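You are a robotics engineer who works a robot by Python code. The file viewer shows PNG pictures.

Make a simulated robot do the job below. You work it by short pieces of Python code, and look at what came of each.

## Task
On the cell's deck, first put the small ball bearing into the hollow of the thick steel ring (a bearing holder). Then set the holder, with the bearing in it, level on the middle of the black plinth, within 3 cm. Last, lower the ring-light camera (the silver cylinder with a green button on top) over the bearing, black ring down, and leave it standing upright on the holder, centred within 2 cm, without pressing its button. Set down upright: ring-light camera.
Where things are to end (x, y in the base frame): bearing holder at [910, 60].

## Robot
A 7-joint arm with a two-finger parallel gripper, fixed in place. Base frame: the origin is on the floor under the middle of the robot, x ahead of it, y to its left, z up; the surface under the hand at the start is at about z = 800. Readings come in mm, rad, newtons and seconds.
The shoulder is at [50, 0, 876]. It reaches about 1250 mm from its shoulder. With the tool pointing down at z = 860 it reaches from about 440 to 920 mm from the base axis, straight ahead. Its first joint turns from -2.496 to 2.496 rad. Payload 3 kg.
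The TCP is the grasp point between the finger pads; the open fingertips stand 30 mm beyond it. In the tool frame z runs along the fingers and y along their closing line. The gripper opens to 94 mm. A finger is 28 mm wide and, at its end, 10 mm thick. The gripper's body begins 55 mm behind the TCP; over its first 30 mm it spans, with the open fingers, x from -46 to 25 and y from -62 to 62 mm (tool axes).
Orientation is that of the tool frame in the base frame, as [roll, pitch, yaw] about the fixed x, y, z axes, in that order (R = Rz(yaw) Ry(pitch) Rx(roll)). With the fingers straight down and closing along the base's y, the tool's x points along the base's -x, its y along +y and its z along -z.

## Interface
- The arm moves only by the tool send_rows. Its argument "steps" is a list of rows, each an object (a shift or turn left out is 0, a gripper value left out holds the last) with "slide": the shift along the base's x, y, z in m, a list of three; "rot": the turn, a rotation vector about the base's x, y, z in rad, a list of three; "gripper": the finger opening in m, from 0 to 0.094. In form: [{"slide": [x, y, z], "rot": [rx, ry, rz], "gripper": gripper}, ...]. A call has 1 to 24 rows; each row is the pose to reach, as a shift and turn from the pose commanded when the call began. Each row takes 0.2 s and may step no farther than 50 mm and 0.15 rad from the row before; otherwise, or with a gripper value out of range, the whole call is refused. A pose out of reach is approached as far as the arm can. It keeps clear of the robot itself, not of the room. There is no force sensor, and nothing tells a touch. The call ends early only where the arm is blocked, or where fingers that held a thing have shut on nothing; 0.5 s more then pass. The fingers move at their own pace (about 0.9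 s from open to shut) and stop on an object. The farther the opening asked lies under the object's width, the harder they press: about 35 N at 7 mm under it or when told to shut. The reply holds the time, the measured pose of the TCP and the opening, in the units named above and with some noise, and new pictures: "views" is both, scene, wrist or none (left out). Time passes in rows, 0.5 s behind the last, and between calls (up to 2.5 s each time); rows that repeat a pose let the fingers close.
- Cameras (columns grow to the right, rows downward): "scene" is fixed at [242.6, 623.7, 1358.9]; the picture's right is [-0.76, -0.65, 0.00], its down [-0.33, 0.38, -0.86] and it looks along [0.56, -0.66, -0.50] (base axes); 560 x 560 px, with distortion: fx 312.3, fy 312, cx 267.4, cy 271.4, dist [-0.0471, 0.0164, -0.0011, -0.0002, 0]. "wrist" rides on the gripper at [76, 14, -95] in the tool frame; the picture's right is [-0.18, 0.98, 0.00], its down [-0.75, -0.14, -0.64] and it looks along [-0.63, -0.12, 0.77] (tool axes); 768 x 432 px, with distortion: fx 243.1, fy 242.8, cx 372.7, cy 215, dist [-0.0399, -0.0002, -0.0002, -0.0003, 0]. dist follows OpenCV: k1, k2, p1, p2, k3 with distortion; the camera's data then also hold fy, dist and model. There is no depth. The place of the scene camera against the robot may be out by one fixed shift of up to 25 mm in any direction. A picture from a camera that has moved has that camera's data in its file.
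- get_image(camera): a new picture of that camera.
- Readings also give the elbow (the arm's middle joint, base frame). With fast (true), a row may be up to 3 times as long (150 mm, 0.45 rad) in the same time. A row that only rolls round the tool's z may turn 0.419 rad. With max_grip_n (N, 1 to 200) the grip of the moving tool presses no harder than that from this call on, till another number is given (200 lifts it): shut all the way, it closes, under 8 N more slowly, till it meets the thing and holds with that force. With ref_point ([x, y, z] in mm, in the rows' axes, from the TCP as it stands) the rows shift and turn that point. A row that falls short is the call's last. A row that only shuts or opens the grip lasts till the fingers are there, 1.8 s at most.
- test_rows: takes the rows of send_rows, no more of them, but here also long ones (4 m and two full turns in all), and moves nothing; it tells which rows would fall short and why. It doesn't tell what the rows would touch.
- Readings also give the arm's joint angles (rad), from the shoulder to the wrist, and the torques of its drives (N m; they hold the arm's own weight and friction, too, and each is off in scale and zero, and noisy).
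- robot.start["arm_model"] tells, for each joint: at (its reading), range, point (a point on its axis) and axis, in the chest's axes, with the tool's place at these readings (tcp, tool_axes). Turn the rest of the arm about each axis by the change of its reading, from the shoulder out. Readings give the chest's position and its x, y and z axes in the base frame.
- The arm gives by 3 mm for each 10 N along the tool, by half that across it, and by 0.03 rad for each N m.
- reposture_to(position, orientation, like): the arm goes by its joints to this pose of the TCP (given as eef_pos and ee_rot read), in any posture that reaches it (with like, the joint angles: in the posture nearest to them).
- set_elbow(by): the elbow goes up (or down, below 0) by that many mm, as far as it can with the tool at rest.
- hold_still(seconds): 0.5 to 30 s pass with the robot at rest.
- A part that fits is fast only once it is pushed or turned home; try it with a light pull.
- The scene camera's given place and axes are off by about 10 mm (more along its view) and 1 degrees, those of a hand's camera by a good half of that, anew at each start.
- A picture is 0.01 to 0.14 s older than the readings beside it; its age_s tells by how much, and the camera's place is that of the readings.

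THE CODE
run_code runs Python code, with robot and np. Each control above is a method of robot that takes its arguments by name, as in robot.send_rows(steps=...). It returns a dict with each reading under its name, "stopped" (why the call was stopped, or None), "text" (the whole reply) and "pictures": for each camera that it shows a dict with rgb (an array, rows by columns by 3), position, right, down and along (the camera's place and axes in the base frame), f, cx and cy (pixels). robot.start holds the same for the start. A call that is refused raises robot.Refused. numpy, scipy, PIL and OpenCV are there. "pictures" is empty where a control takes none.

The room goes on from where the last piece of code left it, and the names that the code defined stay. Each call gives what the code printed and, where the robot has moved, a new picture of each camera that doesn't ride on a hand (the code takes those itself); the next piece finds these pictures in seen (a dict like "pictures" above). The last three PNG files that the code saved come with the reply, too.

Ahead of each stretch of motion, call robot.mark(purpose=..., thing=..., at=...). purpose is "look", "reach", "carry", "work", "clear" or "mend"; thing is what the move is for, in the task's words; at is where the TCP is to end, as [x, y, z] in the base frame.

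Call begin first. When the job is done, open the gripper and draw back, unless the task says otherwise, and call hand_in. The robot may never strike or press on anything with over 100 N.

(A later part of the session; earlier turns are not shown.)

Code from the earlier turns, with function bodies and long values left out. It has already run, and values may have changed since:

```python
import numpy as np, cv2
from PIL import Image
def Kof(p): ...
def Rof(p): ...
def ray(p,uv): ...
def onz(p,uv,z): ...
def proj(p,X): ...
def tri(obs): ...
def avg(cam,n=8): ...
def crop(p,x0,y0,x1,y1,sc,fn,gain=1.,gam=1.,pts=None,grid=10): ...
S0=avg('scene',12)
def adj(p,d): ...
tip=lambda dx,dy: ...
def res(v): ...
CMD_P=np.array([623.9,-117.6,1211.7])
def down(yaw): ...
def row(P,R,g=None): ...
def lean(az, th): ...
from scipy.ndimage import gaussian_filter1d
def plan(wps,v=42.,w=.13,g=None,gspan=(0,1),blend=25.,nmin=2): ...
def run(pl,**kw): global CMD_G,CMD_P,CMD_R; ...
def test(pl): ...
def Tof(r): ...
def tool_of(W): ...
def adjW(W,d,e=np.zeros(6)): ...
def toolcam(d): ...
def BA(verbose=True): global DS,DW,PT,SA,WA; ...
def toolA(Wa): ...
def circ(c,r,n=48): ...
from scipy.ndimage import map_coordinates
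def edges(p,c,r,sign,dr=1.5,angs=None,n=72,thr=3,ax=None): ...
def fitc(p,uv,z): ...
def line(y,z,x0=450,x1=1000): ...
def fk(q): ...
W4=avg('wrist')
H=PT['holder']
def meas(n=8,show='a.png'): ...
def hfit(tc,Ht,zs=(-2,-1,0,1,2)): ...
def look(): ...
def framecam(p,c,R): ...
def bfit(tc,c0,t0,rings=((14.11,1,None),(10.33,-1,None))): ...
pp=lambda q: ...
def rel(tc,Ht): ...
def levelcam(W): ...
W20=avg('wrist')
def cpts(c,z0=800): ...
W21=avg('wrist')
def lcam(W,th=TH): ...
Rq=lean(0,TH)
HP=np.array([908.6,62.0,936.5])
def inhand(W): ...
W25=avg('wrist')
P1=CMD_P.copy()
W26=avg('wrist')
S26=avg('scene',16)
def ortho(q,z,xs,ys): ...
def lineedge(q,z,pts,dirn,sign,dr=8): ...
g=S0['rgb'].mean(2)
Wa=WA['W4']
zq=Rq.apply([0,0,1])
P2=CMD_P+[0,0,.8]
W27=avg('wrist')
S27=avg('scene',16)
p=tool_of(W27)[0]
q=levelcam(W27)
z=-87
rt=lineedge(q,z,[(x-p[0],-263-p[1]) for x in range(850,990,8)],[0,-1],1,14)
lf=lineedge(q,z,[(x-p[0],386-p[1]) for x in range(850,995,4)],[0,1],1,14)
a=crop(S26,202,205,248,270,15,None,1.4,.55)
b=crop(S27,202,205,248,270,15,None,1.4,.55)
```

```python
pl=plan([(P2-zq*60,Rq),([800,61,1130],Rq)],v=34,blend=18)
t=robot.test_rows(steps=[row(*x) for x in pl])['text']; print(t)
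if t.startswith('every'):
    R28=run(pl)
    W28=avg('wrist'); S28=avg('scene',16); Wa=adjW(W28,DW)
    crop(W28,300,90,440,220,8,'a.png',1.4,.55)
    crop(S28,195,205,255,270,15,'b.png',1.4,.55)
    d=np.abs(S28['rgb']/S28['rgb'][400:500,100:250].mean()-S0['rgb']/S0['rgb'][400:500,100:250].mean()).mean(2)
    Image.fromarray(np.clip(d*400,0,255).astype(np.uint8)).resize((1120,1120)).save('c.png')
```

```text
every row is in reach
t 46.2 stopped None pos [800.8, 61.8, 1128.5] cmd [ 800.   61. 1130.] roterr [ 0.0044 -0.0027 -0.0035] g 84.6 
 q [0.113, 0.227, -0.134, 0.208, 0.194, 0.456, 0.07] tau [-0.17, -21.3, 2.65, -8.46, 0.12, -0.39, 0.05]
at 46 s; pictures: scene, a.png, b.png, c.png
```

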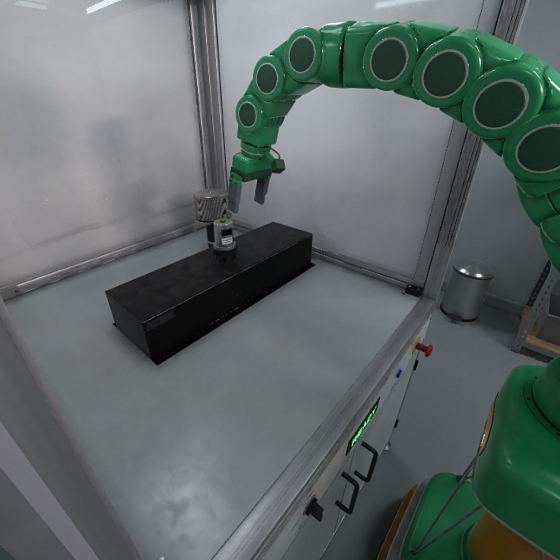

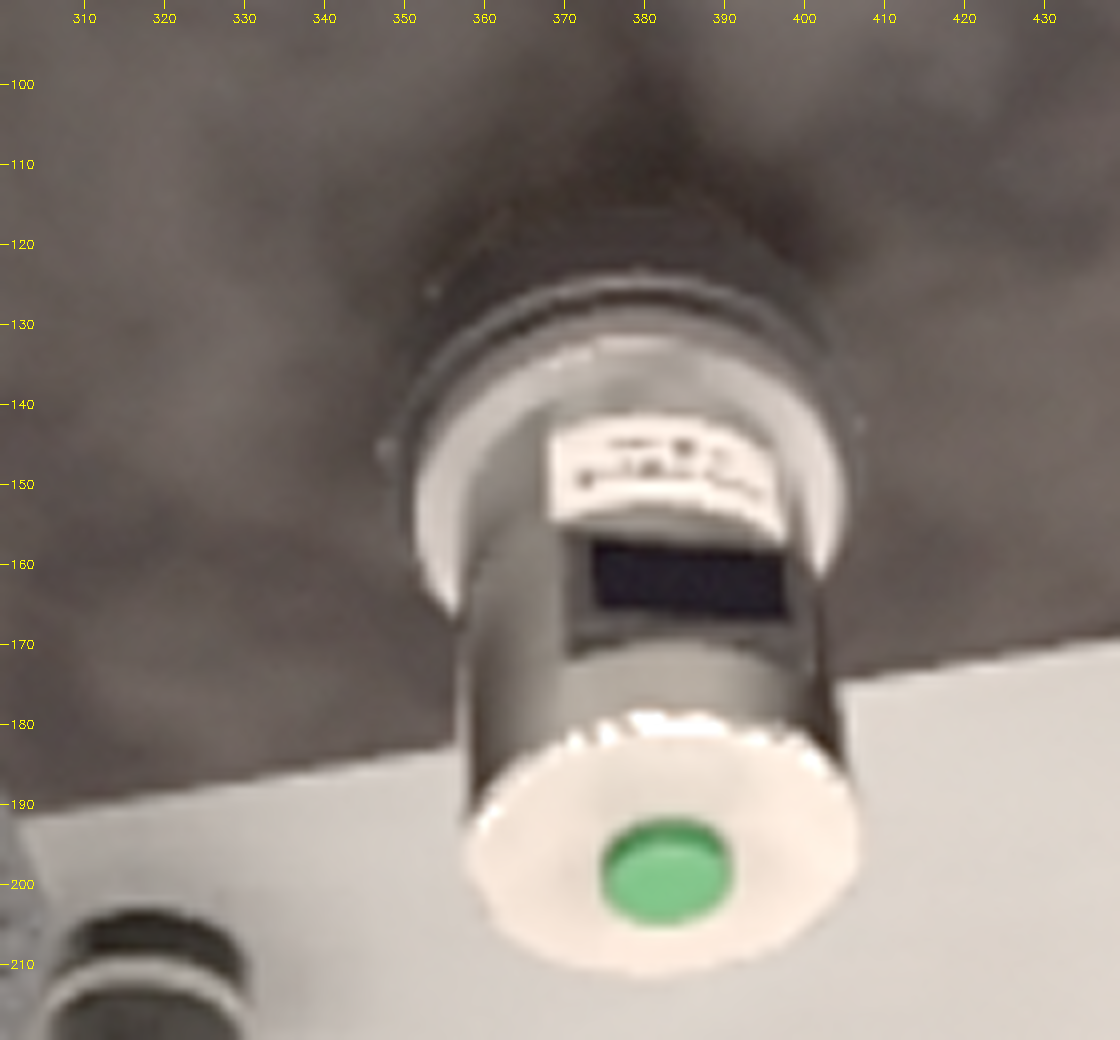

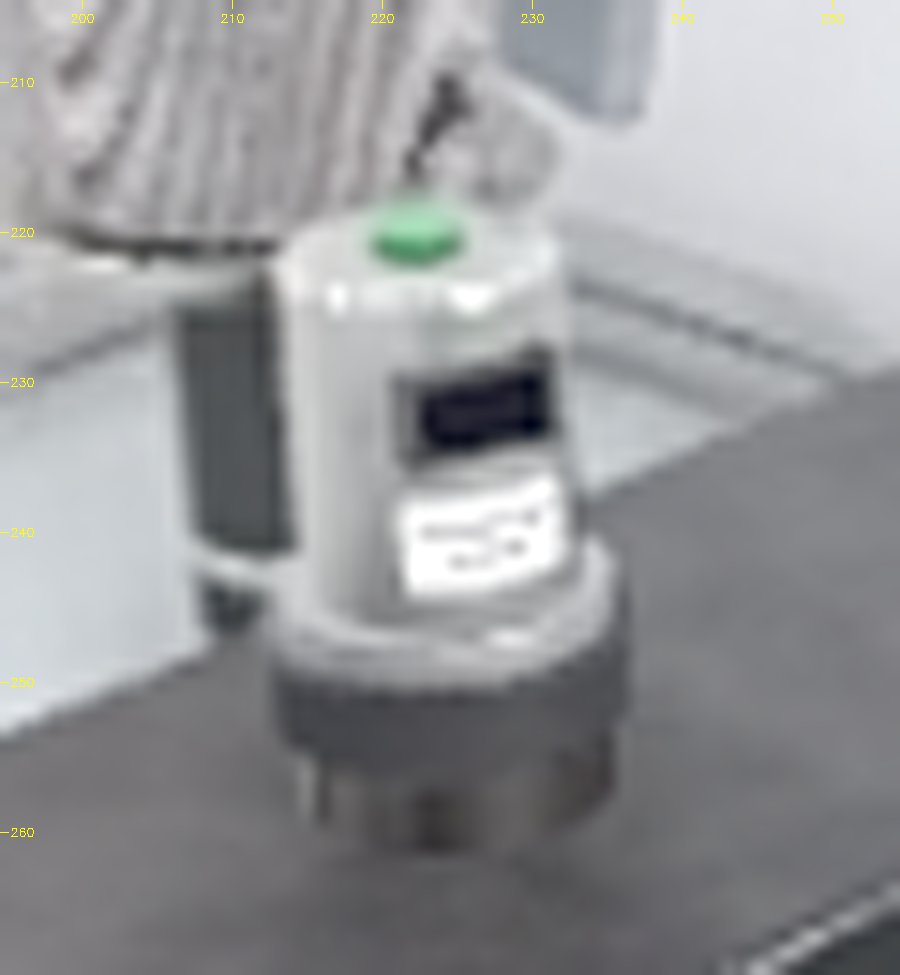

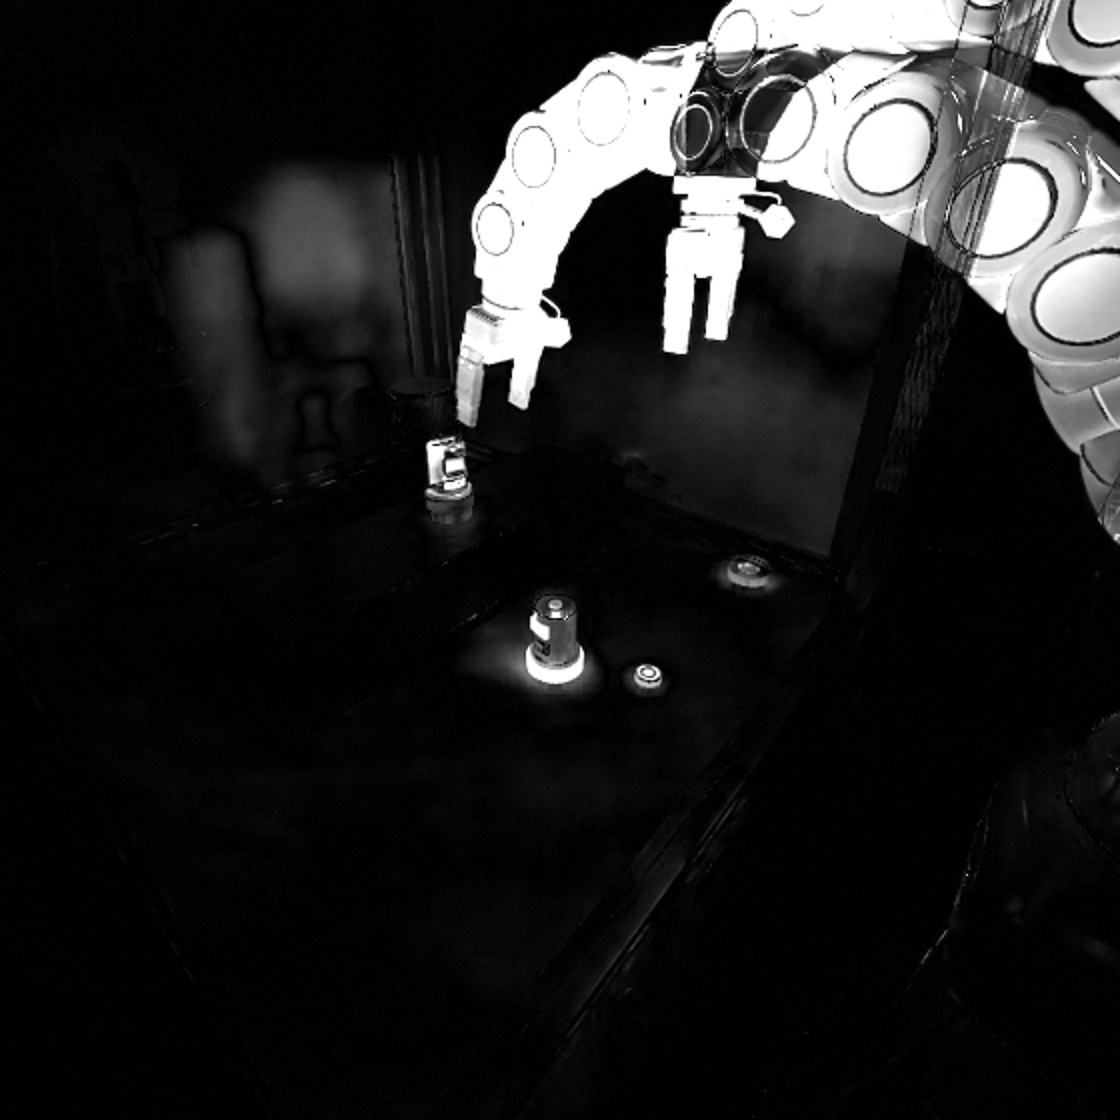

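```python
print('button',tri([(SA,(222.4,219.4)),(Wa,(383,199.7))]),'holder',HP)
e=edges(Wa,[909,62,963.5],32.5,-1,dr=3,angs=np.arange(85,275,4)); print('collar',fitc(Wa,e,963.5))
print('button at z 1036.5',onz(Wa,[(383,199.7)],1036.5))
```

```text
button (array([ 906.2,   63. , 1039.6]), [array([-0.1, -0.1]), array([-0.2, -0.5])]) holder [908.6  62.  936.5]
collar [910.8   62.41  33.15   0.2   48.  ]
button at z 1036.5 [[ 910.76218797   62.8402545  1036.5       ]]
at 46 s; pictures: none, as the robot has not moved
```

Request:
hand_in()

```text
Handed in.
```

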